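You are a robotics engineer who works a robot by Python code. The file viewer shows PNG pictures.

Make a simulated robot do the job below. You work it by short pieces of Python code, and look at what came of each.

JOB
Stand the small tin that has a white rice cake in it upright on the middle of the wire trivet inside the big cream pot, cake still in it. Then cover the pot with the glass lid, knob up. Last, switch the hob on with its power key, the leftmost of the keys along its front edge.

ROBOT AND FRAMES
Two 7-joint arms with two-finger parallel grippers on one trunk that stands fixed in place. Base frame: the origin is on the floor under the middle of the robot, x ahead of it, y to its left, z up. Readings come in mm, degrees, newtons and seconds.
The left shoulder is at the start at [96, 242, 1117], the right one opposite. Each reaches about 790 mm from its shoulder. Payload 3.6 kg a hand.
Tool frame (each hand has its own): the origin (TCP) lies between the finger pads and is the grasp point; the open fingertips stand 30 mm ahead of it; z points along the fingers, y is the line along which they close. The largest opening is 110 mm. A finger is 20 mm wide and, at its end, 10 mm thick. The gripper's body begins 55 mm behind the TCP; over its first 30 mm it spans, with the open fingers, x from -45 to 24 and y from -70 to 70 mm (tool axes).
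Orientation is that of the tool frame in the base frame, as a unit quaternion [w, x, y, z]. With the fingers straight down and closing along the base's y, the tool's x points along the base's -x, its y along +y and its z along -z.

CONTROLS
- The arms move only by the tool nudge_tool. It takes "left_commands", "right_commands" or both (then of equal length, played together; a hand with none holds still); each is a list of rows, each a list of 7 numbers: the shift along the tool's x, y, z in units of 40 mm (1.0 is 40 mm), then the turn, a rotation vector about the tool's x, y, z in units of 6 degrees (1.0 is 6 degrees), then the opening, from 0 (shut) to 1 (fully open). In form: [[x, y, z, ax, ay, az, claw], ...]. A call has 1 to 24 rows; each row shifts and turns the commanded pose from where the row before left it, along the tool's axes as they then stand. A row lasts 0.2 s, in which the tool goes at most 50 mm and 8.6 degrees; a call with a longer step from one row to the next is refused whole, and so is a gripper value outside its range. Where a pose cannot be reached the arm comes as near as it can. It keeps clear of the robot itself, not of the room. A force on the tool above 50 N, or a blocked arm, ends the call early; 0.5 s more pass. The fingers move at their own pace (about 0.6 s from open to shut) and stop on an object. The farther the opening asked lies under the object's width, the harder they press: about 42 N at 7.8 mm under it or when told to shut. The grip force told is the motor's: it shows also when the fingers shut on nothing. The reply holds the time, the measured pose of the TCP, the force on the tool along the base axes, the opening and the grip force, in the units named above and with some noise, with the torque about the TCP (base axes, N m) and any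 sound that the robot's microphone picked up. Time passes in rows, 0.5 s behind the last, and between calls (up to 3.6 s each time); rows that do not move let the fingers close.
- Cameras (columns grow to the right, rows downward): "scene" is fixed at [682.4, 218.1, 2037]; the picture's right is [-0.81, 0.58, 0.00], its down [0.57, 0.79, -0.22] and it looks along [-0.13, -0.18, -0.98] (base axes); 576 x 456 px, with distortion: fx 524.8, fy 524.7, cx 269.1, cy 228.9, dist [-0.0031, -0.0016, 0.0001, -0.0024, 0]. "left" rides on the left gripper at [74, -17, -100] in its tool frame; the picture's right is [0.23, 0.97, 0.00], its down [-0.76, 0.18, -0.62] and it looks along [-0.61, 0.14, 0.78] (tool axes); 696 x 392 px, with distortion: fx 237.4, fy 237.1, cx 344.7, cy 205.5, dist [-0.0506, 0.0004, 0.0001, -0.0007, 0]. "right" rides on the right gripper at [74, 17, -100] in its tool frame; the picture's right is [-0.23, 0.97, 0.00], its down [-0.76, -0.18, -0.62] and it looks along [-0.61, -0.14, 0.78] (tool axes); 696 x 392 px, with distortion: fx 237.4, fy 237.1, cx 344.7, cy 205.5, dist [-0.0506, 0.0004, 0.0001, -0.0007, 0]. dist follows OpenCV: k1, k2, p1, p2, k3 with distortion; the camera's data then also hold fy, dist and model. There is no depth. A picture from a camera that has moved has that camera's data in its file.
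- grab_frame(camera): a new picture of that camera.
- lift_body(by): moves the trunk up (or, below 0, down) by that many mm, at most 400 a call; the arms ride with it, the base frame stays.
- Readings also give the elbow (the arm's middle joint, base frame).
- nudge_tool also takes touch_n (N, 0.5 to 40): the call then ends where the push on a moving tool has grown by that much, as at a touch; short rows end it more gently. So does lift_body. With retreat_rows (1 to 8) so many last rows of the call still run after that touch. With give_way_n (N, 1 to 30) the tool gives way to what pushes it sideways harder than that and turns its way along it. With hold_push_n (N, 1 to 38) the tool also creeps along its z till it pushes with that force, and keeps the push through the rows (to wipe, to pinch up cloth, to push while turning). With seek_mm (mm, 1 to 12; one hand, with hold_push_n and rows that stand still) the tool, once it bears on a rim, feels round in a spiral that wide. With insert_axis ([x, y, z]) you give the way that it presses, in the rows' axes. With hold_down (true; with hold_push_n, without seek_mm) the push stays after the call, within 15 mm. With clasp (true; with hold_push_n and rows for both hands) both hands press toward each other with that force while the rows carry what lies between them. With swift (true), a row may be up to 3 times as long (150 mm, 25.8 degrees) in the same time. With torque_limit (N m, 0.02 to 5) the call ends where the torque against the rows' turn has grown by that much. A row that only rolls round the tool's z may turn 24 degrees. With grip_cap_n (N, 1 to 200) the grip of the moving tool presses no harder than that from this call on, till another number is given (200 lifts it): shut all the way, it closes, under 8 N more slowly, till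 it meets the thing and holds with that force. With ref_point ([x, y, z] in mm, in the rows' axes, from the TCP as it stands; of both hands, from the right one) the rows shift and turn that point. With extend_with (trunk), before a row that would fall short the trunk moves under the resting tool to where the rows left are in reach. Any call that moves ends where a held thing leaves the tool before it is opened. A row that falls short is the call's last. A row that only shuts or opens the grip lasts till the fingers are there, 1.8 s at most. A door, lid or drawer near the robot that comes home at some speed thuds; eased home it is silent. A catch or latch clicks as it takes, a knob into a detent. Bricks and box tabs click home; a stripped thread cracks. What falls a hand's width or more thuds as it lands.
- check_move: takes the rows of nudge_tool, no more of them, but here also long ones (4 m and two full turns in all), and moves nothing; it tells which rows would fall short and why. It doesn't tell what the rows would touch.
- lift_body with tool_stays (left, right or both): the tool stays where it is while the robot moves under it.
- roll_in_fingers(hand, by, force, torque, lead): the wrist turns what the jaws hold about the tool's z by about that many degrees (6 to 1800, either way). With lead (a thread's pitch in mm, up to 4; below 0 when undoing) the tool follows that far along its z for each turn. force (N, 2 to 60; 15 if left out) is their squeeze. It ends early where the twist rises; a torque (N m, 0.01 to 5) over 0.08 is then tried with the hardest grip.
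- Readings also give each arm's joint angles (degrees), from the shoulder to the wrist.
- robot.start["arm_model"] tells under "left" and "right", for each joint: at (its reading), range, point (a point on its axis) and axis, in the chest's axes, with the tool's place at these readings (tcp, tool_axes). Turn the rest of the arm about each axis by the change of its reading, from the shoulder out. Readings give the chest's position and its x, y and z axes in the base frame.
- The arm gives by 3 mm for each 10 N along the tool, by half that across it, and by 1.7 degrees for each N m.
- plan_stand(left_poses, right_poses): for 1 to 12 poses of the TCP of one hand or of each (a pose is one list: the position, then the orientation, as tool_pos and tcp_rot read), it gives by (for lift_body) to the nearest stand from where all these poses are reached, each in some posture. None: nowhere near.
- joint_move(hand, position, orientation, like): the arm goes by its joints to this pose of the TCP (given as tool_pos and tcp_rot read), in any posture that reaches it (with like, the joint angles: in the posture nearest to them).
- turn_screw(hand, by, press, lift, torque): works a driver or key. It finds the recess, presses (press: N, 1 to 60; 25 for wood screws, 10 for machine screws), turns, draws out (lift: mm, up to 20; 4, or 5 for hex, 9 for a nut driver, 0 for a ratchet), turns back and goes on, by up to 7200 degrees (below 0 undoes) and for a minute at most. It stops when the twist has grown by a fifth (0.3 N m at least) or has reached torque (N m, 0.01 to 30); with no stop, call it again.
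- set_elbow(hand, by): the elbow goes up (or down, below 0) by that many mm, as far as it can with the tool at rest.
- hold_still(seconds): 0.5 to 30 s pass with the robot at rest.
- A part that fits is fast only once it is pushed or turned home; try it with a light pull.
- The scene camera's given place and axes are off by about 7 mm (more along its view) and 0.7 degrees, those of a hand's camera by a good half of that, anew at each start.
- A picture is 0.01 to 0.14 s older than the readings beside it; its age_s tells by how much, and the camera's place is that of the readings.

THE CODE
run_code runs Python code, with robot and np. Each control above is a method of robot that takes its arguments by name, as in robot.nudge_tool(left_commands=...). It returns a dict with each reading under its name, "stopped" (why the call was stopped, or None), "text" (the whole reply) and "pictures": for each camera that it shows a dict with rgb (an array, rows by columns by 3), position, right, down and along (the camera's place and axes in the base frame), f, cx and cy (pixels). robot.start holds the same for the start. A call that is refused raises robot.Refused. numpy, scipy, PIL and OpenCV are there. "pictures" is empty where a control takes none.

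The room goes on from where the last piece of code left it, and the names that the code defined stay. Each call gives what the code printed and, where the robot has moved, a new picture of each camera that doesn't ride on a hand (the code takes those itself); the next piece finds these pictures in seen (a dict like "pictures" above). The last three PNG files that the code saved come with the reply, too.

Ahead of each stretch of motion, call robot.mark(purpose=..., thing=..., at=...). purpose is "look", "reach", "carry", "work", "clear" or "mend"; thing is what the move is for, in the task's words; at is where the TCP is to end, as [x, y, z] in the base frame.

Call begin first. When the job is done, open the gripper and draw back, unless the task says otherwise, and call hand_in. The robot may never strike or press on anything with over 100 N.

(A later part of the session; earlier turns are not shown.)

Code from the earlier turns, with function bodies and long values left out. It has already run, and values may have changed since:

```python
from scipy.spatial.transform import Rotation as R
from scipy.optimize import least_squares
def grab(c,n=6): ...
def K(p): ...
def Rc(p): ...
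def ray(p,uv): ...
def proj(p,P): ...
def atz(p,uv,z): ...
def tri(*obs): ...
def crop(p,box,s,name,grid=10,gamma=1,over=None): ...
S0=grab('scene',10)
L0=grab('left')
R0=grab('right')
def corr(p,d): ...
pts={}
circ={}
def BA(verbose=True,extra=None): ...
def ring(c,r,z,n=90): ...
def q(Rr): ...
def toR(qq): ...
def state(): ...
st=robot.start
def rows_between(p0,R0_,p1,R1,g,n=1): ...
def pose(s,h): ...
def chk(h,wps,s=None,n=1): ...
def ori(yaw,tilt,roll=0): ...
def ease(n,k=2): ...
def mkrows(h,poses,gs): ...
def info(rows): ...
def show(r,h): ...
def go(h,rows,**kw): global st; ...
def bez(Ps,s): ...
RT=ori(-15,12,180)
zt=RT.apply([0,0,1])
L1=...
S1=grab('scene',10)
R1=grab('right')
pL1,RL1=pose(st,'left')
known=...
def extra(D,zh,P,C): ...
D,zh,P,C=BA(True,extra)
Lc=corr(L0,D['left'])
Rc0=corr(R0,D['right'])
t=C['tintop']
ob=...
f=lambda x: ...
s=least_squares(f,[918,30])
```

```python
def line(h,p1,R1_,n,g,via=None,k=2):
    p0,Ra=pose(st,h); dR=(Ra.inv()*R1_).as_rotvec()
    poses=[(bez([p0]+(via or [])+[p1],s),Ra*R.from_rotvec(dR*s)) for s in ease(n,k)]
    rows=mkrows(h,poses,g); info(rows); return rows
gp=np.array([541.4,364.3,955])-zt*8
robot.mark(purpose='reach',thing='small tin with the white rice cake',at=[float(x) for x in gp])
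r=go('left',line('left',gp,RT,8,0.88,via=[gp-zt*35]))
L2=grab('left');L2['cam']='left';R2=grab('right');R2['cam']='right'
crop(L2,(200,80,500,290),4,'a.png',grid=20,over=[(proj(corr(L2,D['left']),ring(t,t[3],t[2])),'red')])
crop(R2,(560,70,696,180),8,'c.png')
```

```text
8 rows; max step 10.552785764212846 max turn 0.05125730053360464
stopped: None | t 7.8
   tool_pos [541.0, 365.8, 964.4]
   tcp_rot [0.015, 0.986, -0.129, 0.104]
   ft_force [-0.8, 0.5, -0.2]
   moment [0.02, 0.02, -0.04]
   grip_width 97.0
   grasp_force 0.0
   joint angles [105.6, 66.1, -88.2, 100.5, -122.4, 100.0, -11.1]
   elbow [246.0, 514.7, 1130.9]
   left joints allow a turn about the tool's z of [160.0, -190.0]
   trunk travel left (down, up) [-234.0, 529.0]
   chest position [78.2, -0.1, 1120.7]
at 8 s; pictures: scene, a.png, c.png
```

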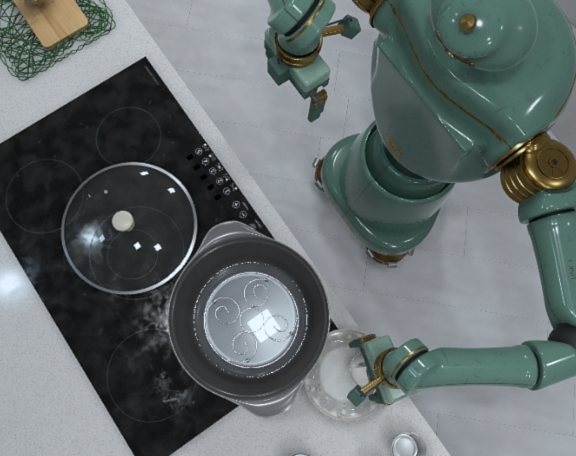

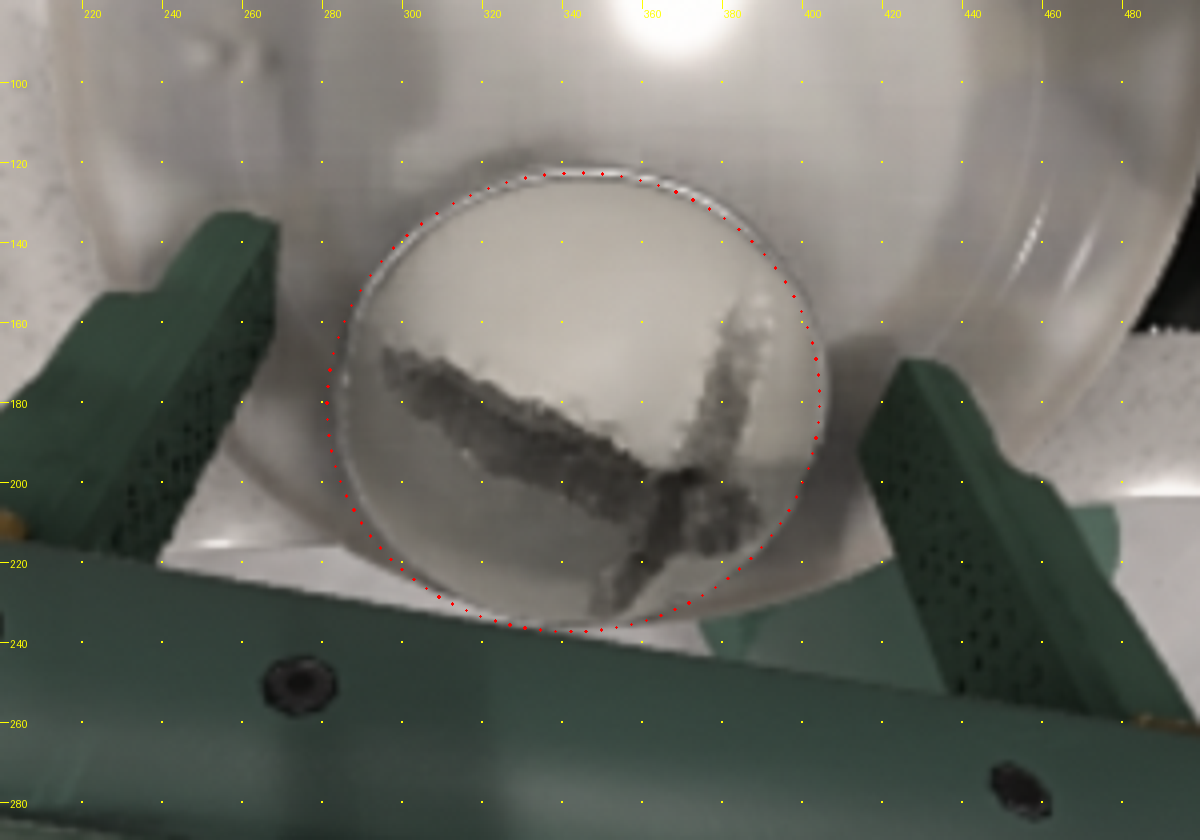

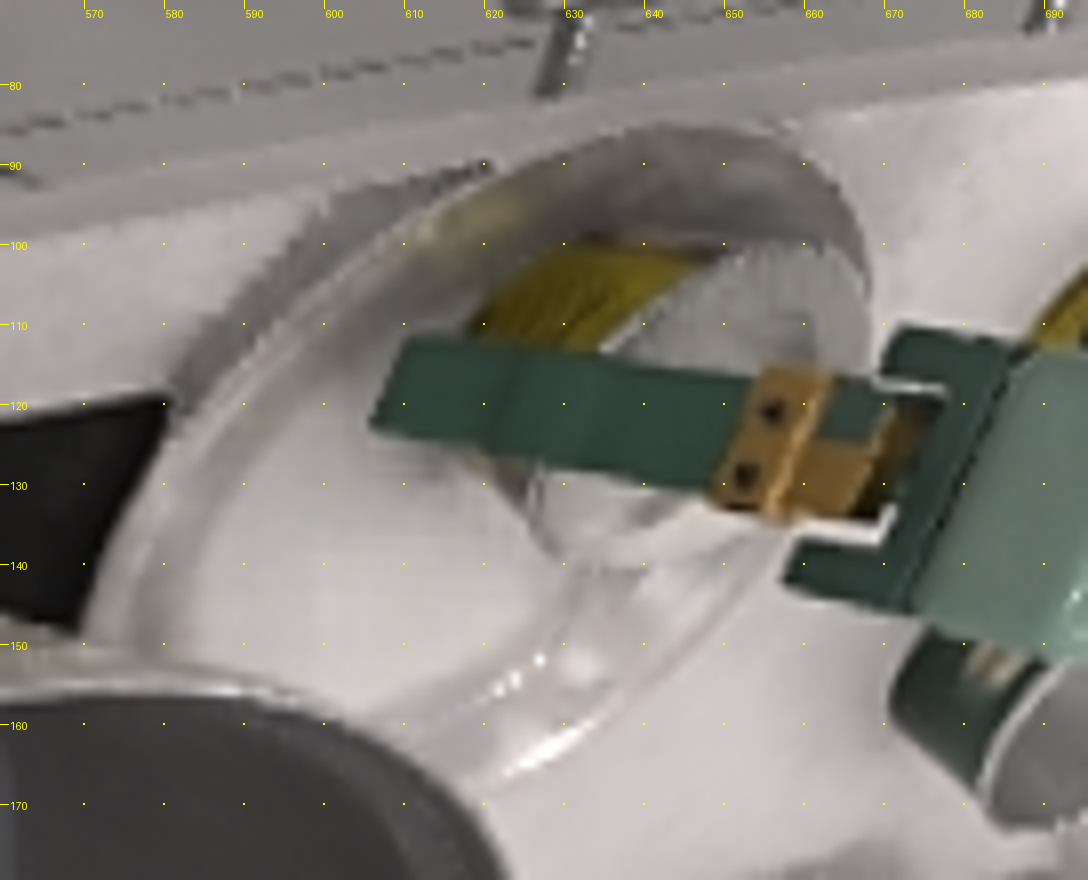

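```python
r=go('left',[[0,0,0,0,0,0,0.0]],grip_cap_n=14)
L3=grab('left');L3['cam']='left';R3=grab('right');R3['cam']='right'
crop(L3,(200,80,500,290),4,'a.png',grid=20,over=[(proj(corr(L3,D['left']),ring(t,t[3],t[2])),'red')])
crop(R3,(560,70,696,180),8,'c.png')
```

```text
stopped: None | t 10.2
   tool_pos [541.1, 366.2, 964.7]
   tcp_rot [0.015, 0.986, -0.129, 0.106]
   ft_force [0.2, 0.2, 0.9]
   moment [-0.06, 0.0, -0.02]
   grip_width 69.9
   grasp_force 11.5
   joint angles [105.5, 66.2, -88.1, 100.7, -122.5, 99.8, -11.0]
   elbow [248.4, 514.1, 1123.3]
   left_mean force [0.07, 0.09, -0.03]
   left joints allow a turn about the tool's z of [160.0, -190.0]
   trunk travel left (down, up) [-234.0, 529.0]
   chest position [78.3, -0.1, 1120.7]
at 10 s; pictures: scene, a.png, c.png
```

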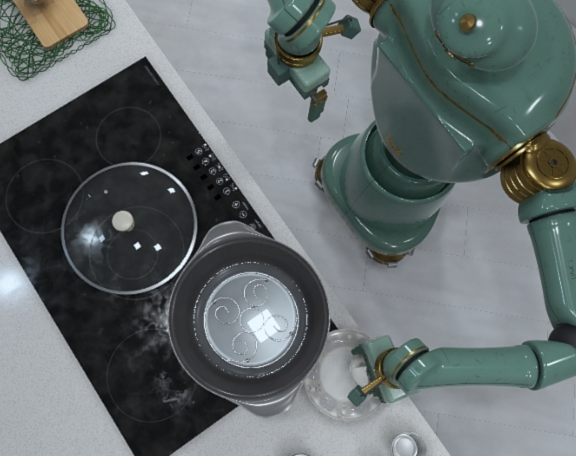

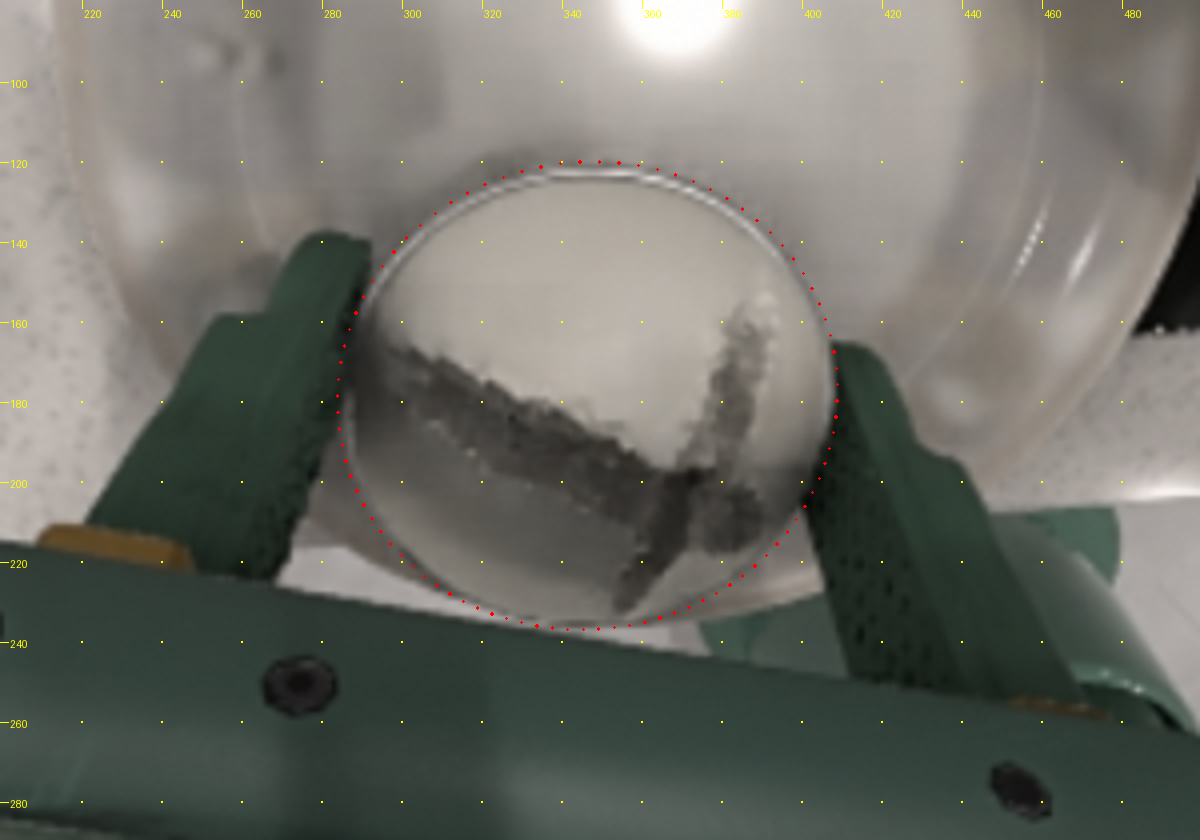

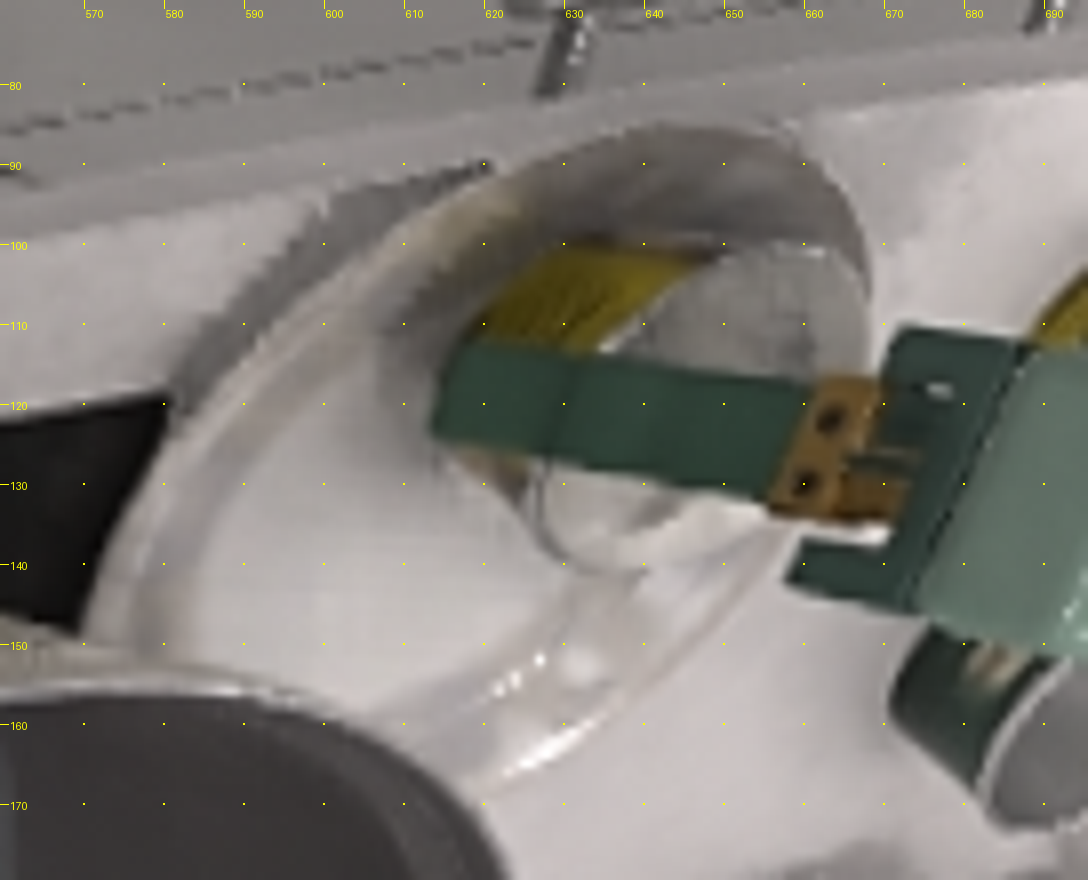

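```python
def curve(h,ctrl,R1_,n,g,k=3,rs=None):
    p0,Ra=pose(st,h); dR=(Ra.inv()*R1_).as_rotvec()
    ss=np.linspace(0,1,400); X=np.array([bez([p0]+ctrl,s) for s in ss]); Ls=np.r_[0,np.cumsum(np.linalg.norm(np.diff(X,axis=0),axis=1))]
    poses=[(bez([p0]+ctrl,np.interp(s*Ls[-1],Ls,ss)),Ra*R.from_rotvec(dR*(rs(s) if rs else s))) for s in ease(n,k)]
    rows=mkrows(h,poses,g); info(rows); return rows,poses
pG,RG=pose(st,'left')
rows,poses=curve('left',[[541,366,1120],[535,375,1160],[600,270,1125],[673,153,1150],[673,153,1075]],RG,22,0.0,k=4)
for p,_ in poses: print(p,np.linalg.norm(p[:2]-C['potrim'][:2]).round())
c=robot.check_move(left_commands=rows);print(c['text'])
ok=all(p[2]>1103 for p,_ in poses if 95<np.linalg.norm(p[:2]-C['potrim'][:2])<222)
print(ok)
if ok and 'every row' in c['text']:
    robot.mark(purpose='carry',thing='small tin with the white rice cake',at=[673,153,985])
    r=go('left',rows)
    L4=grab('left');L4['cam']='left';R4=grab('right');R4['cam']='right'
    crop(L4,(0,0,696,392),2,'a.png',grid=50,over=[(proj(corr(L4,D['left']),ring(C[n],C[n][3],C[n][2])),'red') for n in ('trivring','potrim')])
    crop(R4,(480,130,696,300),5,'c.png')
```

```text
22 rows; max step 22.40695578933149 max turn 3.1806517428084732e-15
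[541.09 366.2  970.08] 255.0
[541.07 366.21 979.94] 255.0
[541.03 366.23 994.28] 255.0
[ 541.02  366.19 1013.11] 255.0
[ 541.23  365.77 1035.51] 254.0
[ 542.01  364.42 1057.86] 253.0
[ 543.99  361.09 1079.91] 249.0
[ 548.38  353.88 1100.58] 241.0
[ 556.3   340.98 1116.89] 225.0
[ 566.84  323.9  1126.67] 205.0
[ 578.33  305.33 1131.55] 184.0
[ 590.07  286.36 1133.56] 161.0
[ 601.88  267.32 1133.77] 139.0
[ 613.69  248.31 1132.67] 116.0
[ 625.45  229.37 1130.39] 94.0
[ 637.13  210.59 1126.82] 72.0
[ 648.62  192.13 1121.45] 50.0
[ 659.59  174.51 1113.09] 30.0
[ 667.56  161.72 1101.95] 14.0
[ 671.61  155.23 1089.92] 7.0
[ 672.84  153.26 1080.37] 5.0
[ 673.  153. 1075.] 4.0
every row is in reach
True
stopped: None | t 14.9
   tool_pos [670.7, 151.0, 1073.2]
   tcp_rot [0.015, 0.986, -0.129, 0.106]
   ft_force [-0.4, -0.6, -0.7]
   moment [0.03, 0.04, 0.0]
   grip_width 69.9
   grasp_force 11.7
   joint angles [115.8, 17.9, -86.6, 54.5, -125.3, 112.6, -14.6]
   elbow [394.1, 310.2, 1189.6]
   left joints allow a turn about the tool's z of [160.0, -200.0]
   trunk travel left (down, up) [-234.0, 529.0]
   chest position [78.4, -0.2, 1120.7]
at 15 s; pictures: scene, a.png, c.png
```

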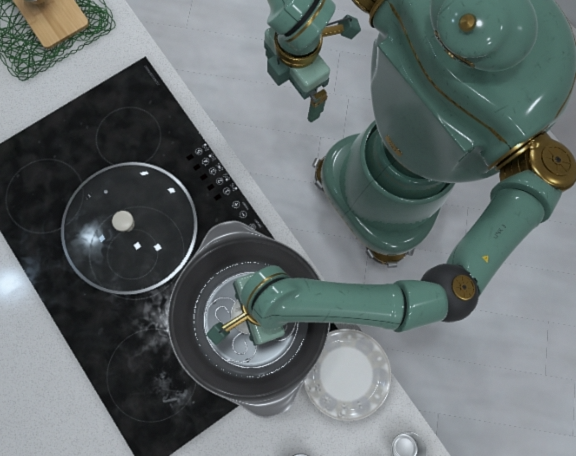

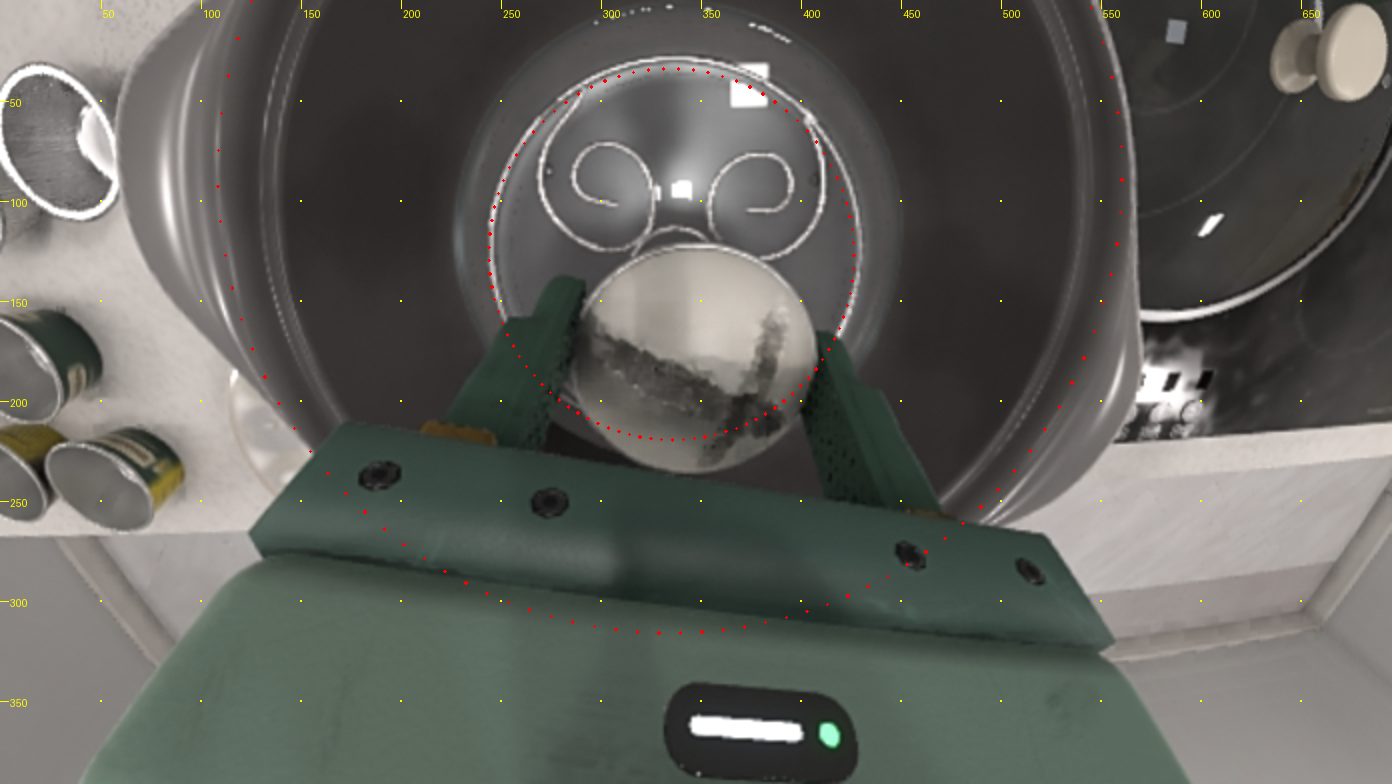

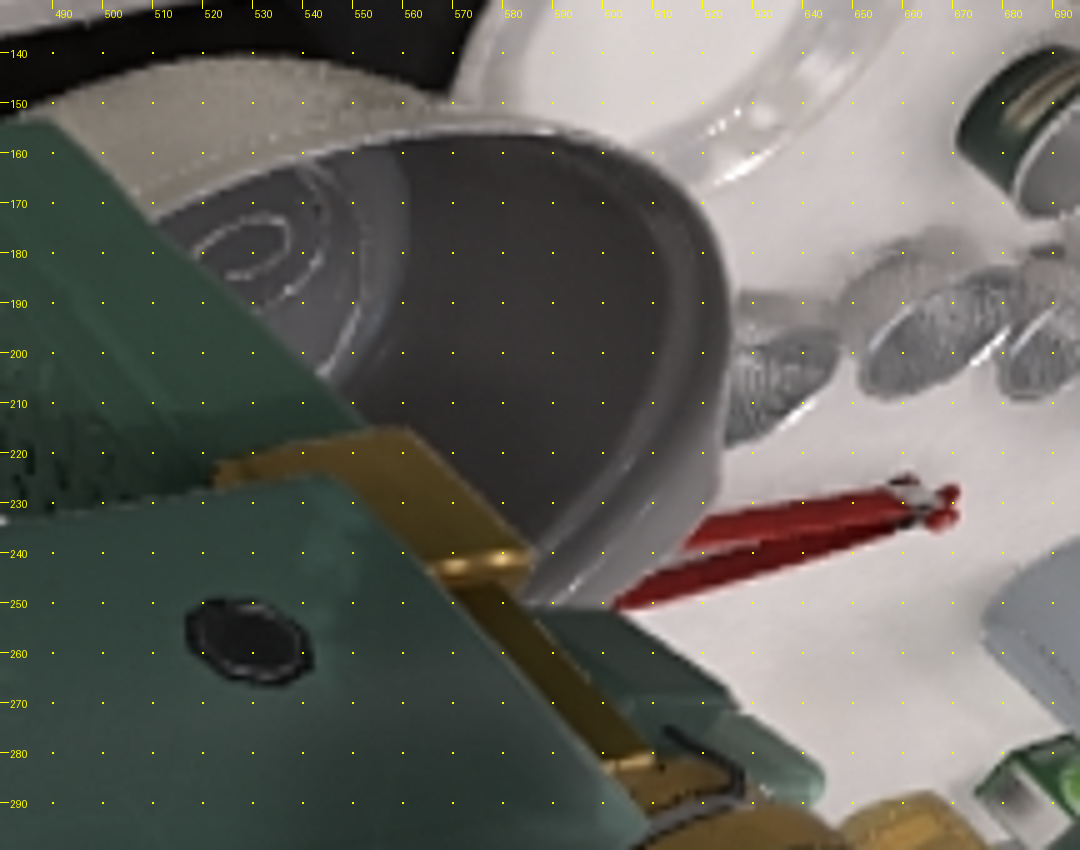

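```python
crop(L4,(230,15,450,185),5,'a.png')
crop(L4,(616,0,696,60),13,'b.png')
crop(L4,(540,70,696,230),7,'c.png')
```

```text
at 15 s; pictures: a.png, b.png, c.png
```

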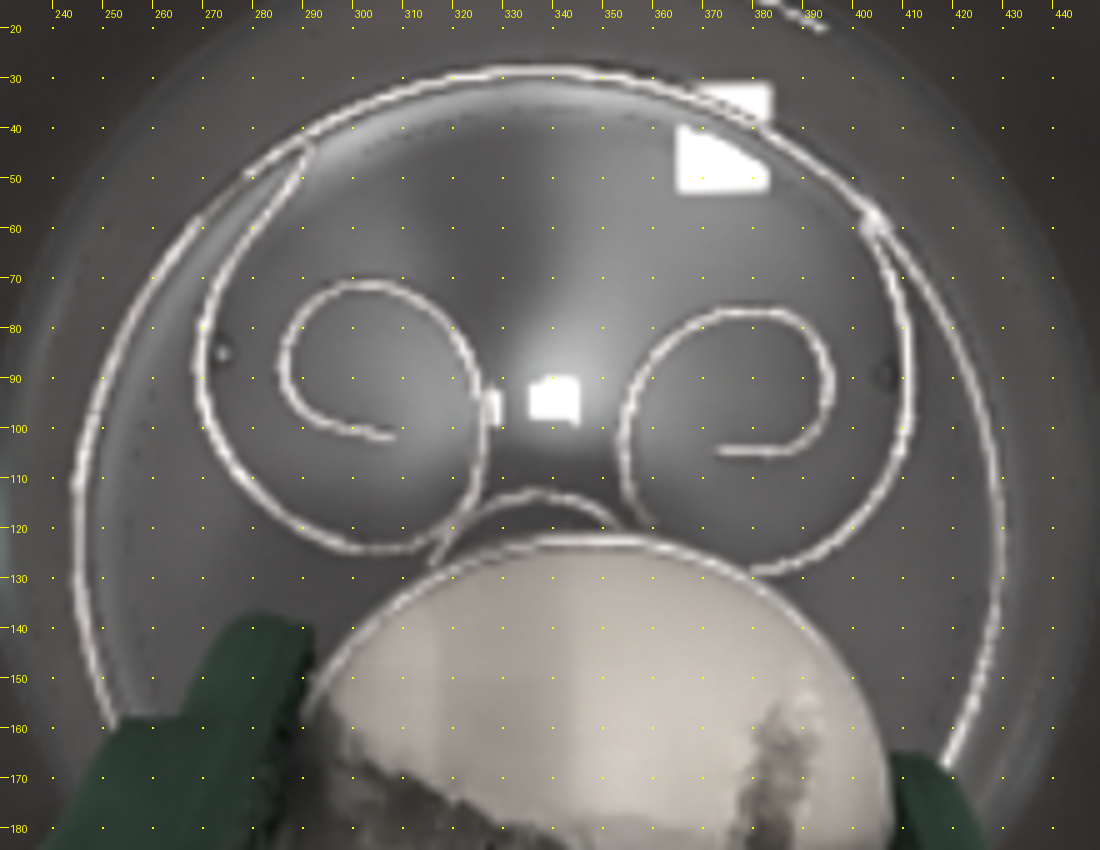

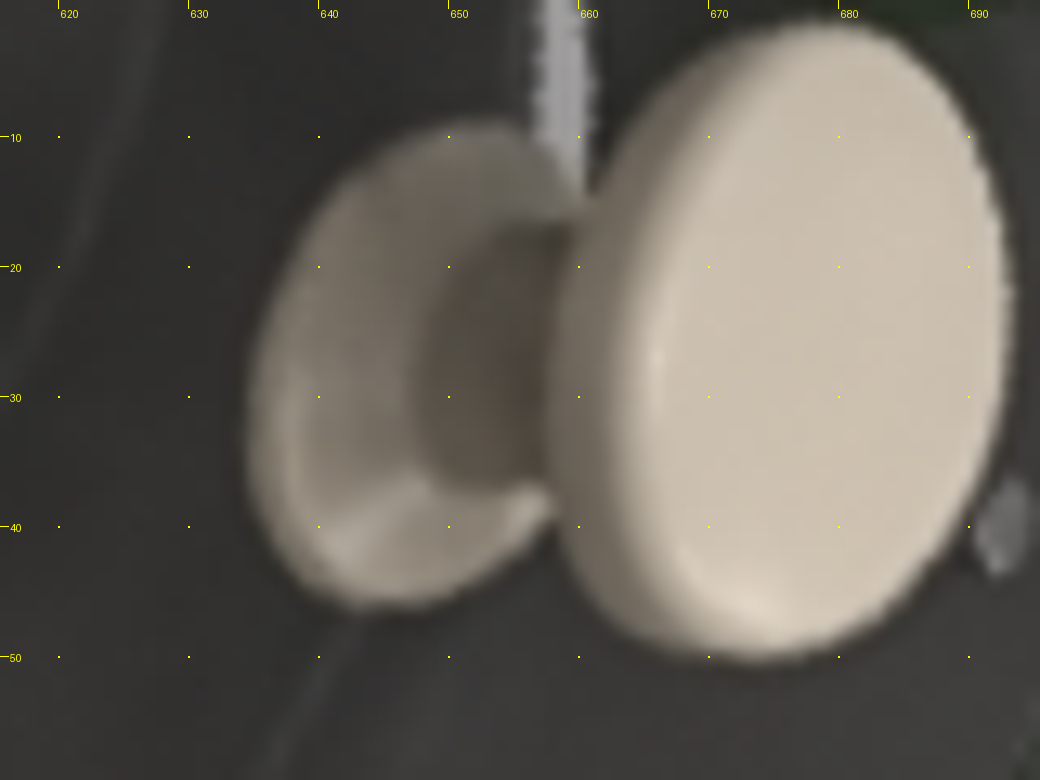

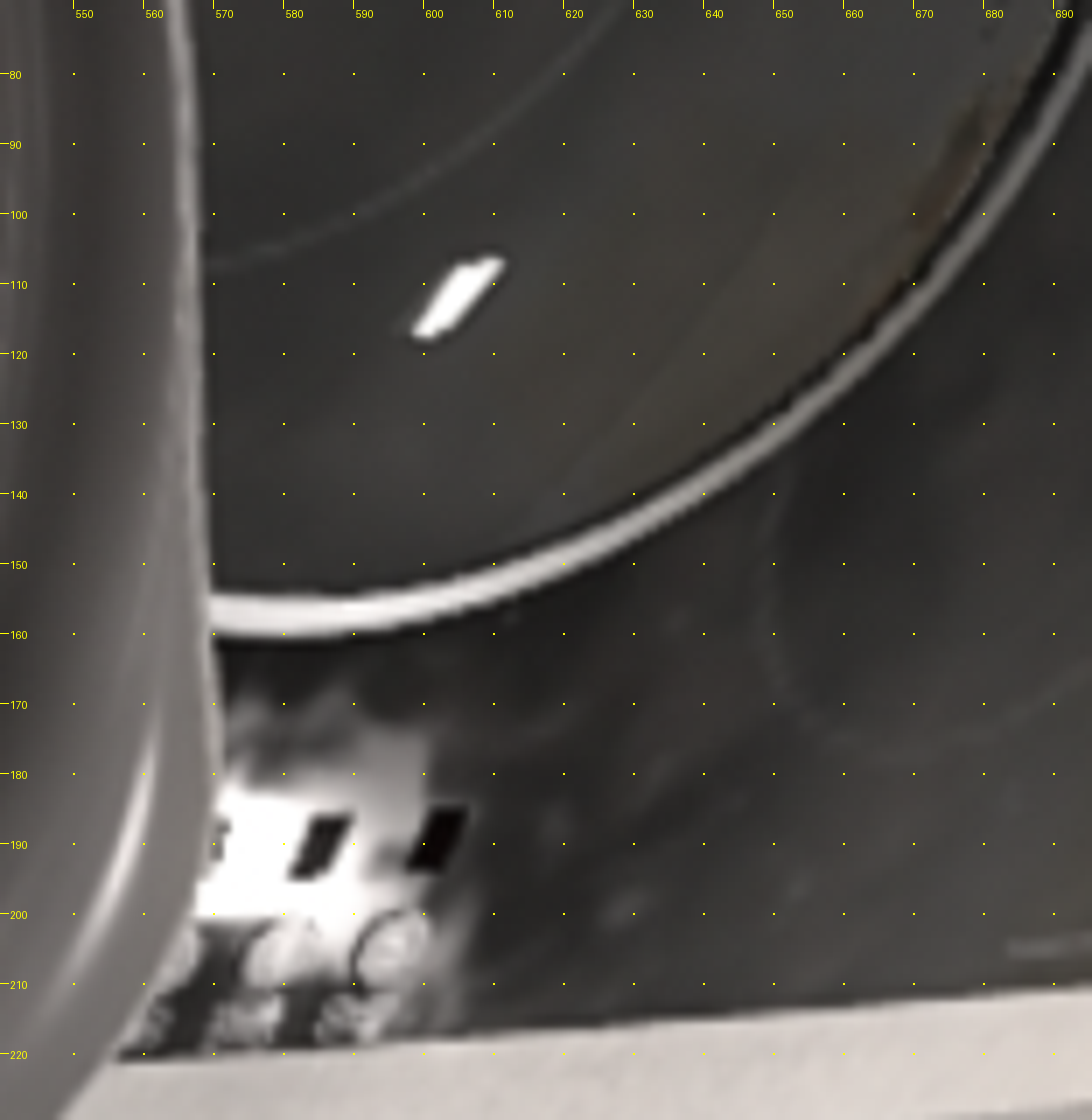

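```python
circ['trivring'][0].append((L4,[(337,28.5),(300,36),(269,59),(250,91),(245,120),(252,159),(370,34),(395,49),(420,84),(429.5,120),(426,150),(419,167)]))
pts['k0'][0].append((L4,(602,189.3)));pts['k1'][0].append((L4,(585.2,190.4)))
circ['lid'][0].append((L4,[(580,160.8),(610,155.5),(640,140.5),(665,119.5),(685,96)]))
circ['knobtop']=([(S0,[(111.4,220.4),(122,209.9),(132.7,220.4),(122,230.9),(114.5,213),(114.5,228),(129.6,213)]),(L4,[(679,1.2),(693.4,22),(690,9),(690,38.5),(683,47.5),(674,50),(663.5,30),(666,14),(665,42)])],[776,-159,978,22])
circ['knobbase']=([(S0,[(134.3,223.5),(132.5,228.5),(128,231.3)]),(L4,[(652,8.7),(642,13),(636,23),(634.2,33),(638,43),(645,46.3),(654,43)])],[776,-159,950,18])
pts['spA']=([(S0,(228.3,312.3)),(L4,(372.8,104.5))],False)
pts['spB']=([(S0,(244.6,341.3)),(L4,(308.5,102))],False)
sig={'potrim':2.0,'cross':1.5,'lid':1.0}
def BA(verbose=True,extra=None):
    names=list(pts);cn=list(circ)
    allp=[]
    for o in [v[0] for v in pts.values()]+[v[0] for v in circ.values()]:
        for p,_ in o:
            if p['cam']!='scene' and not any(p is a for a in allp): allp.append(p)
    x0=np.r_[np.zeros(18),915,np.concatenate([tri(*pts[n][0])[0] for n in names]),np.concatenate([circ[n][1] for n in cn]),np.zeros(6*len(allp))]
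    def un(x):
        D={'scene':x[:6],'left':x[6:12],'right':x[12:18]}
        P={n:x[19+3*i:22+3*i] for i,n in enumerate(names)}; o=19+3*len(names)
        C={n:x[o+4*i:o+4*i+4] for i,n in enumerate(cn)}; o+=4*len(cn)
        E={id(p):x[o+6*i:o+6*i+6] for i,p in enumerate(allp)}
        return D,x[18],P,C,E
    rc={}
    def nrm(p,uvs):
        k=(id(p),tuple(uvs))
        if k not in rc: rc[k]=np.array([Rc(p)@ray(p,uv)[1] for uv in uvs])
        return rc[k]
    def res(x,det=False):
        D,zh,P,C,E=un(x); out={}
        out['prior']=np.r_[D['scene']/[4,4,8,.4,.4,.4],D['left']/[2.3,2.3,3.5,.23,.23,.23],D['right']/[2.3,2.3,3.5,.23,.23,.23],np.concatenate([e/[.6,.6,.6,.12,.12,.12] for e in E.values()])]
        cache={}
        def cp(p):
            if id(p) not in cache: cache[id(p)]=corr(p,D[p['cam']]+E.get(id(p),0))
            return cache[id(p)]
        for n in names:
            r=[(proj(cp(p),P[n])[0]-uv)/sig.get(n,.5) for p,uv in pts[n][0]]
            if pts[n][1]: r.append([(P[n][2]-zh)/(1.5 if n=='corner' else .2)])
            out[n]=np.concatenate(r)
        for n in cn:
            c=C[n];r=[]
            for p,uvs in circ[n][0]:
                q_=cp(p); d=nrm(p,uvs)@Rc(q_); o=q_['position']; X=o+d*((c[2]-o[2])/d[:,2])[:,None]
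                v=X[:,:2]-c[:2]; v/=np.linalg.norm(v,axis=1)[:,None]
                Y=np.c_[c[:2]+v*c[3],np.full(len(v),c[2])]; a=proj(q_,Y); t_=proj(q_,Y+np.c_[-v[:,1],v[:,0],0*v[:,0]])-a; t_/=np.linalg.norm(t_,axis=1)[:,None]
                e=np.array(uvs)-a; r.append((e[:,0]*t_[:,1]-e[:,1]*t_[:,0])/sig.get(n,.7))
            out[n]=np.concatenate(r)
        if extra: out['extra']=np.array(extra(D,zh,P,C))
        return out if det else np.concatenate(list(out.values()))
    s=least_squares(res,x0,loss='soft_l1',f_scale=2,x_scale='jac',max_nfev=40)
    global EE
    D,zh,P,C,EE=un(s.x); sd=np.sqrt(np.diag(np.linalg.pinv(s.jac.T@s.jac))); _,zs,Ps,Cs,_=un(sd)
    if verbose:
        o=res(s.x,True); print(D,zh,zs)
        for n in names: print(n,P[n],Ps[n],np.abs(o[n]).max().round(1))
        for n in cn: print(n,C[n],Cs[n],np.abs(o[n]).max().round(1))
        if extra: print(o['extra'])
    return D,zh,P,C
def cc(p): return corr(p,D[p['cam']]+EE.get(id(p),0))
D,zh,P,C=BA(True,extra)
```

```text
{'scene': array([-1.27, -4.98,  9.89,  0.03, -0.15,  0.86]), 'left': array([ 0.39,  3.74, -2.28,  0.18,  0.24, -0.09]), 'right': array([ 0.47,  1.52,  4.59,  0.09, -0.27,  0.07])} 917.1841106240681 2.3976281928645875
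k0 [ 586.45 -223.42  917.18] [1.49 1.87 2.4 ] 0.5
k1 [ 586.39 -195.09  917.18] [1.43 1.76 2.4 ] 0.2
k2 [ 586.41 -166.99  917.18] [1.46 1.69 2.41] 0.3
k3 [ 586.4  -138.93  917.18] [1.41 1.59 2.4 ] 0.4
k4 [ 586.69 -110.72  917.18] [1.37 1.5  2.4 ] 0.4
k5 [563.  -74.  917.2] [1.27 1.37 2.4 ] 0.5
k6 [562.7  -46.99 917.21] [1.23 1.31 2.4 ] 0.9
corner [ 534.68 -491.97  915.5 ] [2.1  3.39 2.87] 1.1
power [562.66 -11.7  917.2 ] [1.27 1.29 2.4 ] 0.6
cross [535.21 353.35 972.04] [1.2  1.17 2.9 ] 0.6
triv [675.   152.25 940.32] [1.38 1.14 3.19] 0.3
spA [705.9  113.27 927.69] [ 1.21  1.82 10.9 ] 0.3
spB [710.98 180.42 922.57] [1.12 1.12 9.17] 0.6
trivring [675.63 150.75 939.1   96.35] [0.95 0.85 2.28 0.46] 2.2
potrim [ 676.21  148.3  1036.18  151.56] [1.43 1.59 2.27 1.16] 1.2
lid [ 779.43 -162.61  922.79  146.83] [1.79 1.96 2.56 0.83] 1.3
tintop [541.8  363.95 955.79  35.31] [0.78 0.8  2.12 0.25] 1.4
plate [578.11 350.43 929.21  90.08] [0.82 0.8  2.18 0.44] 2.0
knobtop [ 779.53 -161.3   980.38   21.68] [1.61 2.04 2.44 0.27] 1.1
knobbase [ 779.4  -161.27  949.89   17.62] [1.64 2.34 2.69 0.4 ] 1.2
[ 0.76 -0.52  0.53  0.47 -0.19 -0.68]
at 15 s; pictures: none, as the robot has not moved
```

```python
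r=go('left',line('left',[674.5,151.5,999],RG,7,0.0))
L5=grab('left');L5['cam']='left'
crop(L5,(0,0,696,392),2,'a.png',grid=50,over=[(proj(cc(L5),ring(C[n],C[n][3],C[n][2])),'red') for n in ('trivring',)]+[(proj(cc(L5),ring(C['trivring'],24,939)),'blue')])
```

```text
7 rows; max step 14.107390495477688 max turn 3.1806517428084732e-15
stopped: None | t 16.7
   tool_pos [676.2, 152.5, 999.0]
   tcp_rot [0.015, 0.986, -0.129, 0.106]
   ft_force [0.5, -0.5, -2.1]
   moment [0.03, -0.02, -0.03]
   grip_width 69.9
   grasp_force 12.2
   joint angles [107.5, 20.3, -85.8, 59.8, -126.7, 104.5, -8.2]
   elbow [395.4, 321.3, 1149.3]
   left joints allow a turn about the tool's z of [170.0, -190.0]
   trunk travel left (down, up) [-234.0, 529.0]
   chest position [78.5, -0.3, 1120.7]
at 17 s; pictures: scene, a.png
```

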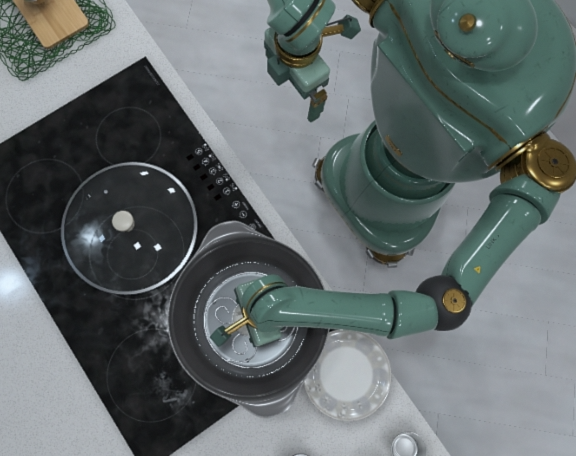

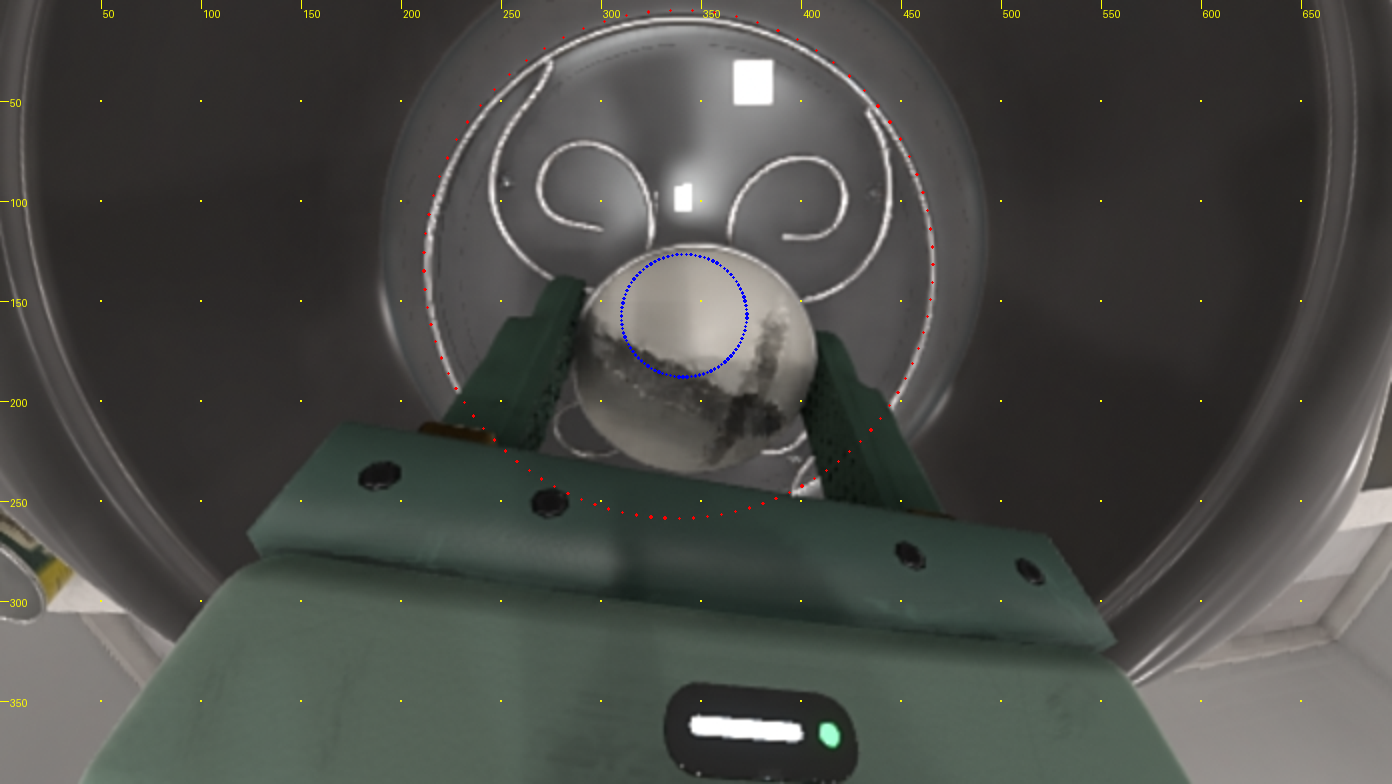

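```python
def steps(h,ds,g):
    _,Ra=pose(st,h)
    if np.isscalar(g): g=[g]*len(ds)
    return [[float(x) for x in Ra.inv().apply(d)/40]+[0,0,0,float(gg)] for d,gg in zip(ds,g)]
r=go('left',steps('left',[[-0.7,-0.25,-2.5]]*3+[[0,0,-1.5]]*14,0.0),touch_n=2.0)
print(r['text'][:200])
L6=grab('left');L6['cam']='left'
crop(L6,(150,0,550,280),3,'a.png',grid=50,over=[(proj(cc(L6),ring(C[n],C[n][3],C[n][2])),'red') for n in ('trivring',)])
```

```text
stopped: stopped in row 9 (left hand): the force on the tool changed by as much as was asked; the commanded pose now lies on the row's line, as far along as the tool got | t 19.0
   tool_pos [673.1, 150.7, 986.3]
   tcp_rot [0.015, 0.986, -0.129, 0.105]
   ft_force [-0.1, 0.4, -0.9]
   moment [0.0, 0.02, 0.0]
   grip_width 69.9
   grasp_force 11.5
   joint angles [106.2, 21.0, -85.8, 61.4, -127.0, 103.3, -6.7]
   elbow [397.3, 326.6, 1139.1]
   left joints allow a turn about the tool's z of [170.0, -190.0]
   trunk travel left (down, up) [-234.0, 529.0]
   chest position [78.3, -0.4, 1120.7]
   stopped in row 9 (left hand) the force on the tool changed by as much as was asked; the commanded pose now lies on the row's line, as far along as the tool got
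time_s: 19.0
left_tool_pos: [673.1, 150.7, 986.3]
left_tcp_rot: [0.015, 0.986, -0.129, 0.105]
left_ft_force: [-0.1, 0.4, -0.9]
left_moment: [0.0, 0.02, 0.0]
left_grip_width: 69.9
left_grasp_force: 11.
at 19 s; pictures: scene, a.png
```

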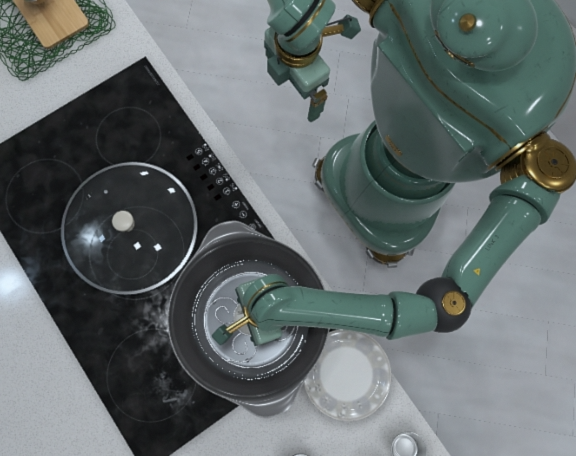

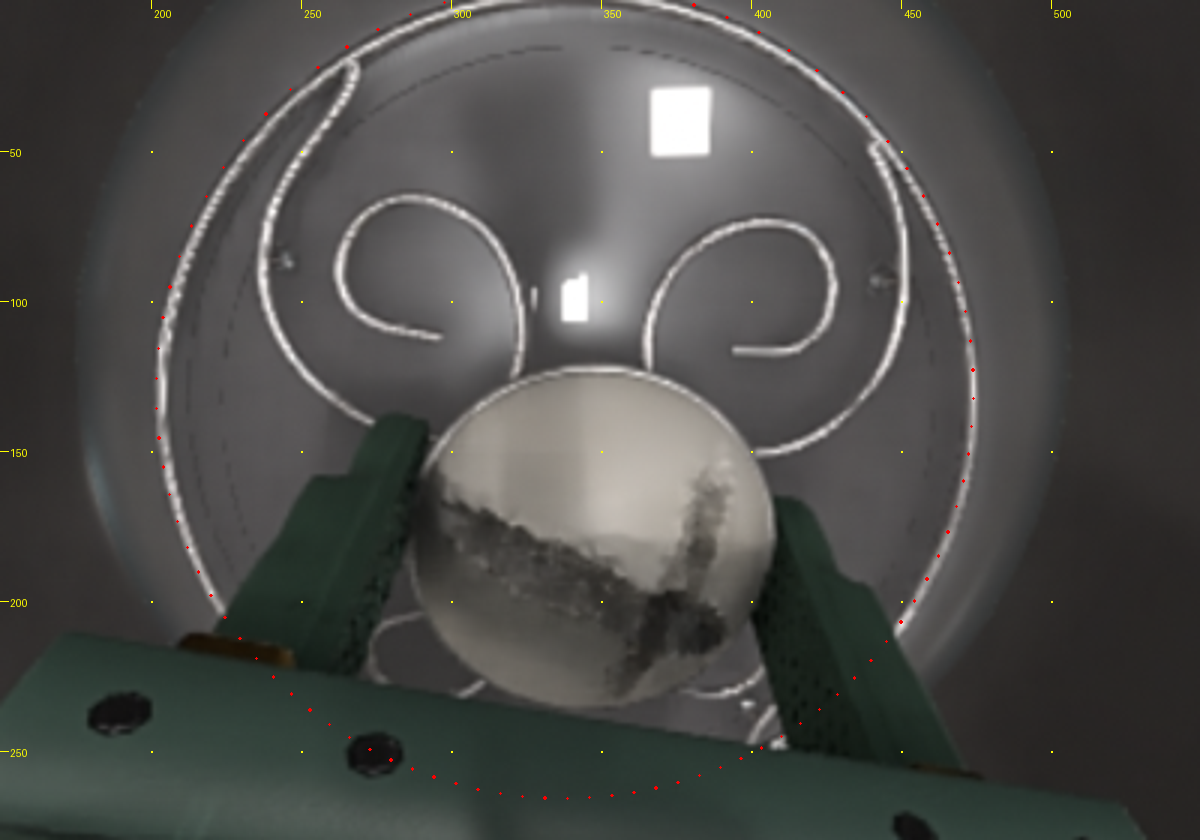

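```python
r=robot.hold_still(seconds=0.7); st=r; show(r,'left')
print(tri((L4,(372.8,104.5)),(L6,(394,116)),(L0,(293.5,215.7))),tri((L4,(308.5,102)),(L6,(296.5,112))),tri((L4,(372.8,104.5)),(L6,(394,116))))
for z in (930,935,940,945):
    print(z,[np.linalg.norm(atz(cc(p),a,z)-atz(cc(p),b,z)).round(1) for p,a,b in [(L4,(245,120),(429.5,120)),(L5,(213,135),(465.8,135)),(L6,(203.3,135),(474,135))]])
```

```text
stopped: None | t 19.7
   tool_pos [673.6, 151.8, 987.0]
   tcp_rot [0.015, 0.986, -0.129, 0.106]
   ft_force [-0.3, 0.0, -0.8]
   moment [-0.01, 0.0, 0.0]
   grip_width 69.9
   grasp_force 11.7
   joint angles [106.2, 20.8, -85.8, 61.1, -127.0, 103.3, -6.9]
   elbow [394.9, 325.8, 1139.8]
   left_mean force [-0.35, 0.28, -0.72]
   trunk travel left (down, up) [-234.0, 529.0]
   chest position [78.4, -0.3, 1120.7]
(array([708.7, 114.4, 930.7]), [2.1, 2.3, 3.2]) (array([716. , 174.7, 962. ]), [0.9, 0.9]) (array([710.8, 116.9, 951.2]), [1.1, 1.1])
930 [np.float64(195.9), np.float64(197.3), np.float64(198.1)]
935 [np.float64(192.2), np.float64(192.0), np.float64(192.4)]
940 [np.float64(188.5), np.float64(186.7), np.float64(186.8)]
945 [np.float64(184.7), np.float64(181.4), np.float64(181.1)]
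at 20 s; pictures: scene
```

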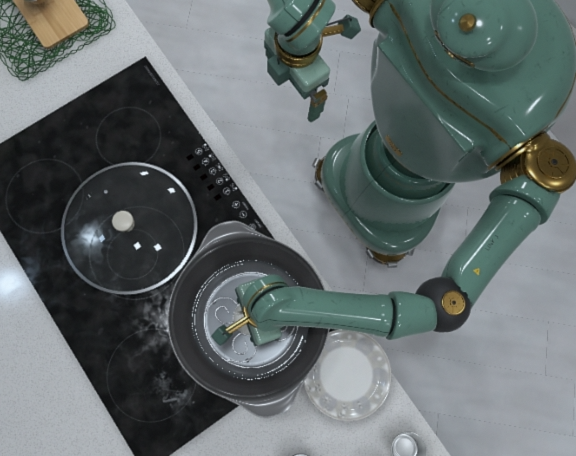

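```python
r=go('left',steps('left',[[0,0,-1.0]]*7,0.0),touch_n=3.0)
```

```text
stopped: stopped in row 3 (left hand): the force on the tool changed by as much as was asked; the commanded pose now lies on the row's line, as far along as the tool got | t 20.9
   tool_pos [673.8, 152.4, 986.4]
   tcp_rot [0.015, 0.986, -0.129, 0.106]
   ft_force [-0.1, -0.4, -0.5]
   moment [0.02, -0.01, 0.03]
   grip_width 69.9
   grasp_force 11.2
   joint angles [106.2, 21.0, -85.8, 61.4, -126.9, 103.3, -6.7]
   elbow [398.5, 326.6, 1140.4]
   left joints allow a turn about the tool's z of [170.0, -190.0]
   trunk travel left (down, up) [-234.0, 529.0]
   chest position [78.3, -0.3, 1120.7]
   stopped in row 3 (left hand) the force on the tool changed by as much as was asked; the commanded pose now lies on the row's line, as far along as the tool got
at 21 s; pictures: scene
```

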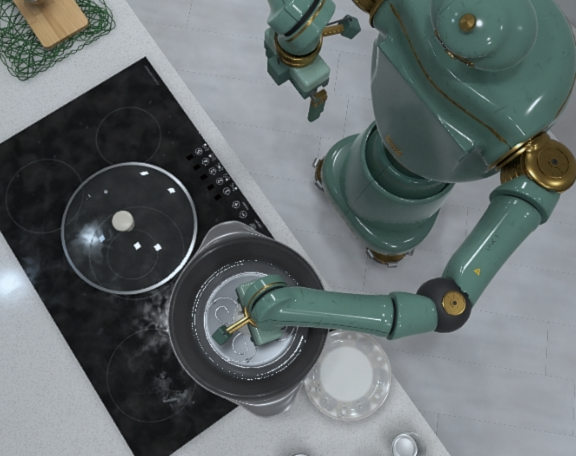

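```python
p0,_=pose(st,'left')
park=[490,380,1170]
rows,poses=curve('left',[p0+[-8,2,110],p0+[-10,5,185],park],ori(-25,45,180),15,0.92,k=3,rs=lambda s:max(0,(s-.3)/.7))
rows=[[0,0,0,0,0,0,0.92]]+rows
for p,_ in poses: print(p,np.linalg.norm(p[:2]-C['potrim'][:2]).round())
c=robot.check_move(left_commands=rows);print(c['text'])
if 'every row' in c['text']:
    robot.mark(purpose='clear',thing='small tin with the white rice cake',at=park)
    r=go('left',rows)
    L7=grab('left');L7['cam']='left';S7=grab('scene');S7['cam']='scene'
    crop(L7,(0,0,696,392),2,'a.png',grid=50)
    crop(S7,(160,210,340,425),5,'b.png',gamma=.8,over=[(proj(cc(S7),ring(C['trivring'],35.3,978,40)),'red')])
```

```text
15 rows; max step 32.83476295821565 max turn 3.9695242904548858
[673.09 152.59 996.22] 5.0
[ 671.74  153.09 1014.23] 7.0
[ 669.24  154.68 1040.32] 9.0
[ 664.01  159.73 1072.3 ] 17.0
[ 654.53  170.67 1101.65] 31.0
[ 640.14  188.37 1125.07] 54.0
[ 622.5   210.59 1141.47] 82.0
[ 603.38  234.9  1152.42] 113.0
[ 583.65  260.1  1159.7 ] 145.0
[ 563.64  285.69 1164.48] 178.0
[ 543.52  311.45 1167.5 ] 210.0
[ 523.34  337.3  1169.23] 243.0
[ 507.18  358.   1169.88] 269.0
[ 496.06  372.23 1170.02] 287.0
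[ 490.  380. 1170.] 297.0
every row is in reach
stopped: None | t 24.8
   tool_pos [490.9, 380.5, 1171.3]
   tcp_rot [0.084, 0.902, -0.204, 0.372]
   ft_force [-0.4, 0.6, 0.2]
   moment [0.01, 0.01, 0.01]
   grip_width 100.7
   grasp_force 0.0
   joint angles [116.4, 82.9, -67.5, 111.9, -107.4, 93.7, -20.3]
   elbow [158.0, 552.1, 1146.5]
   left joints allow a turn about the tool's z of [150.0, -190.0]
   trunk travel left (down, up) [-234.0, 529.0]
   chest position [78.2, -0.1, 1120.7]
at 25 s; pictures: scene, a.png, b.png
```

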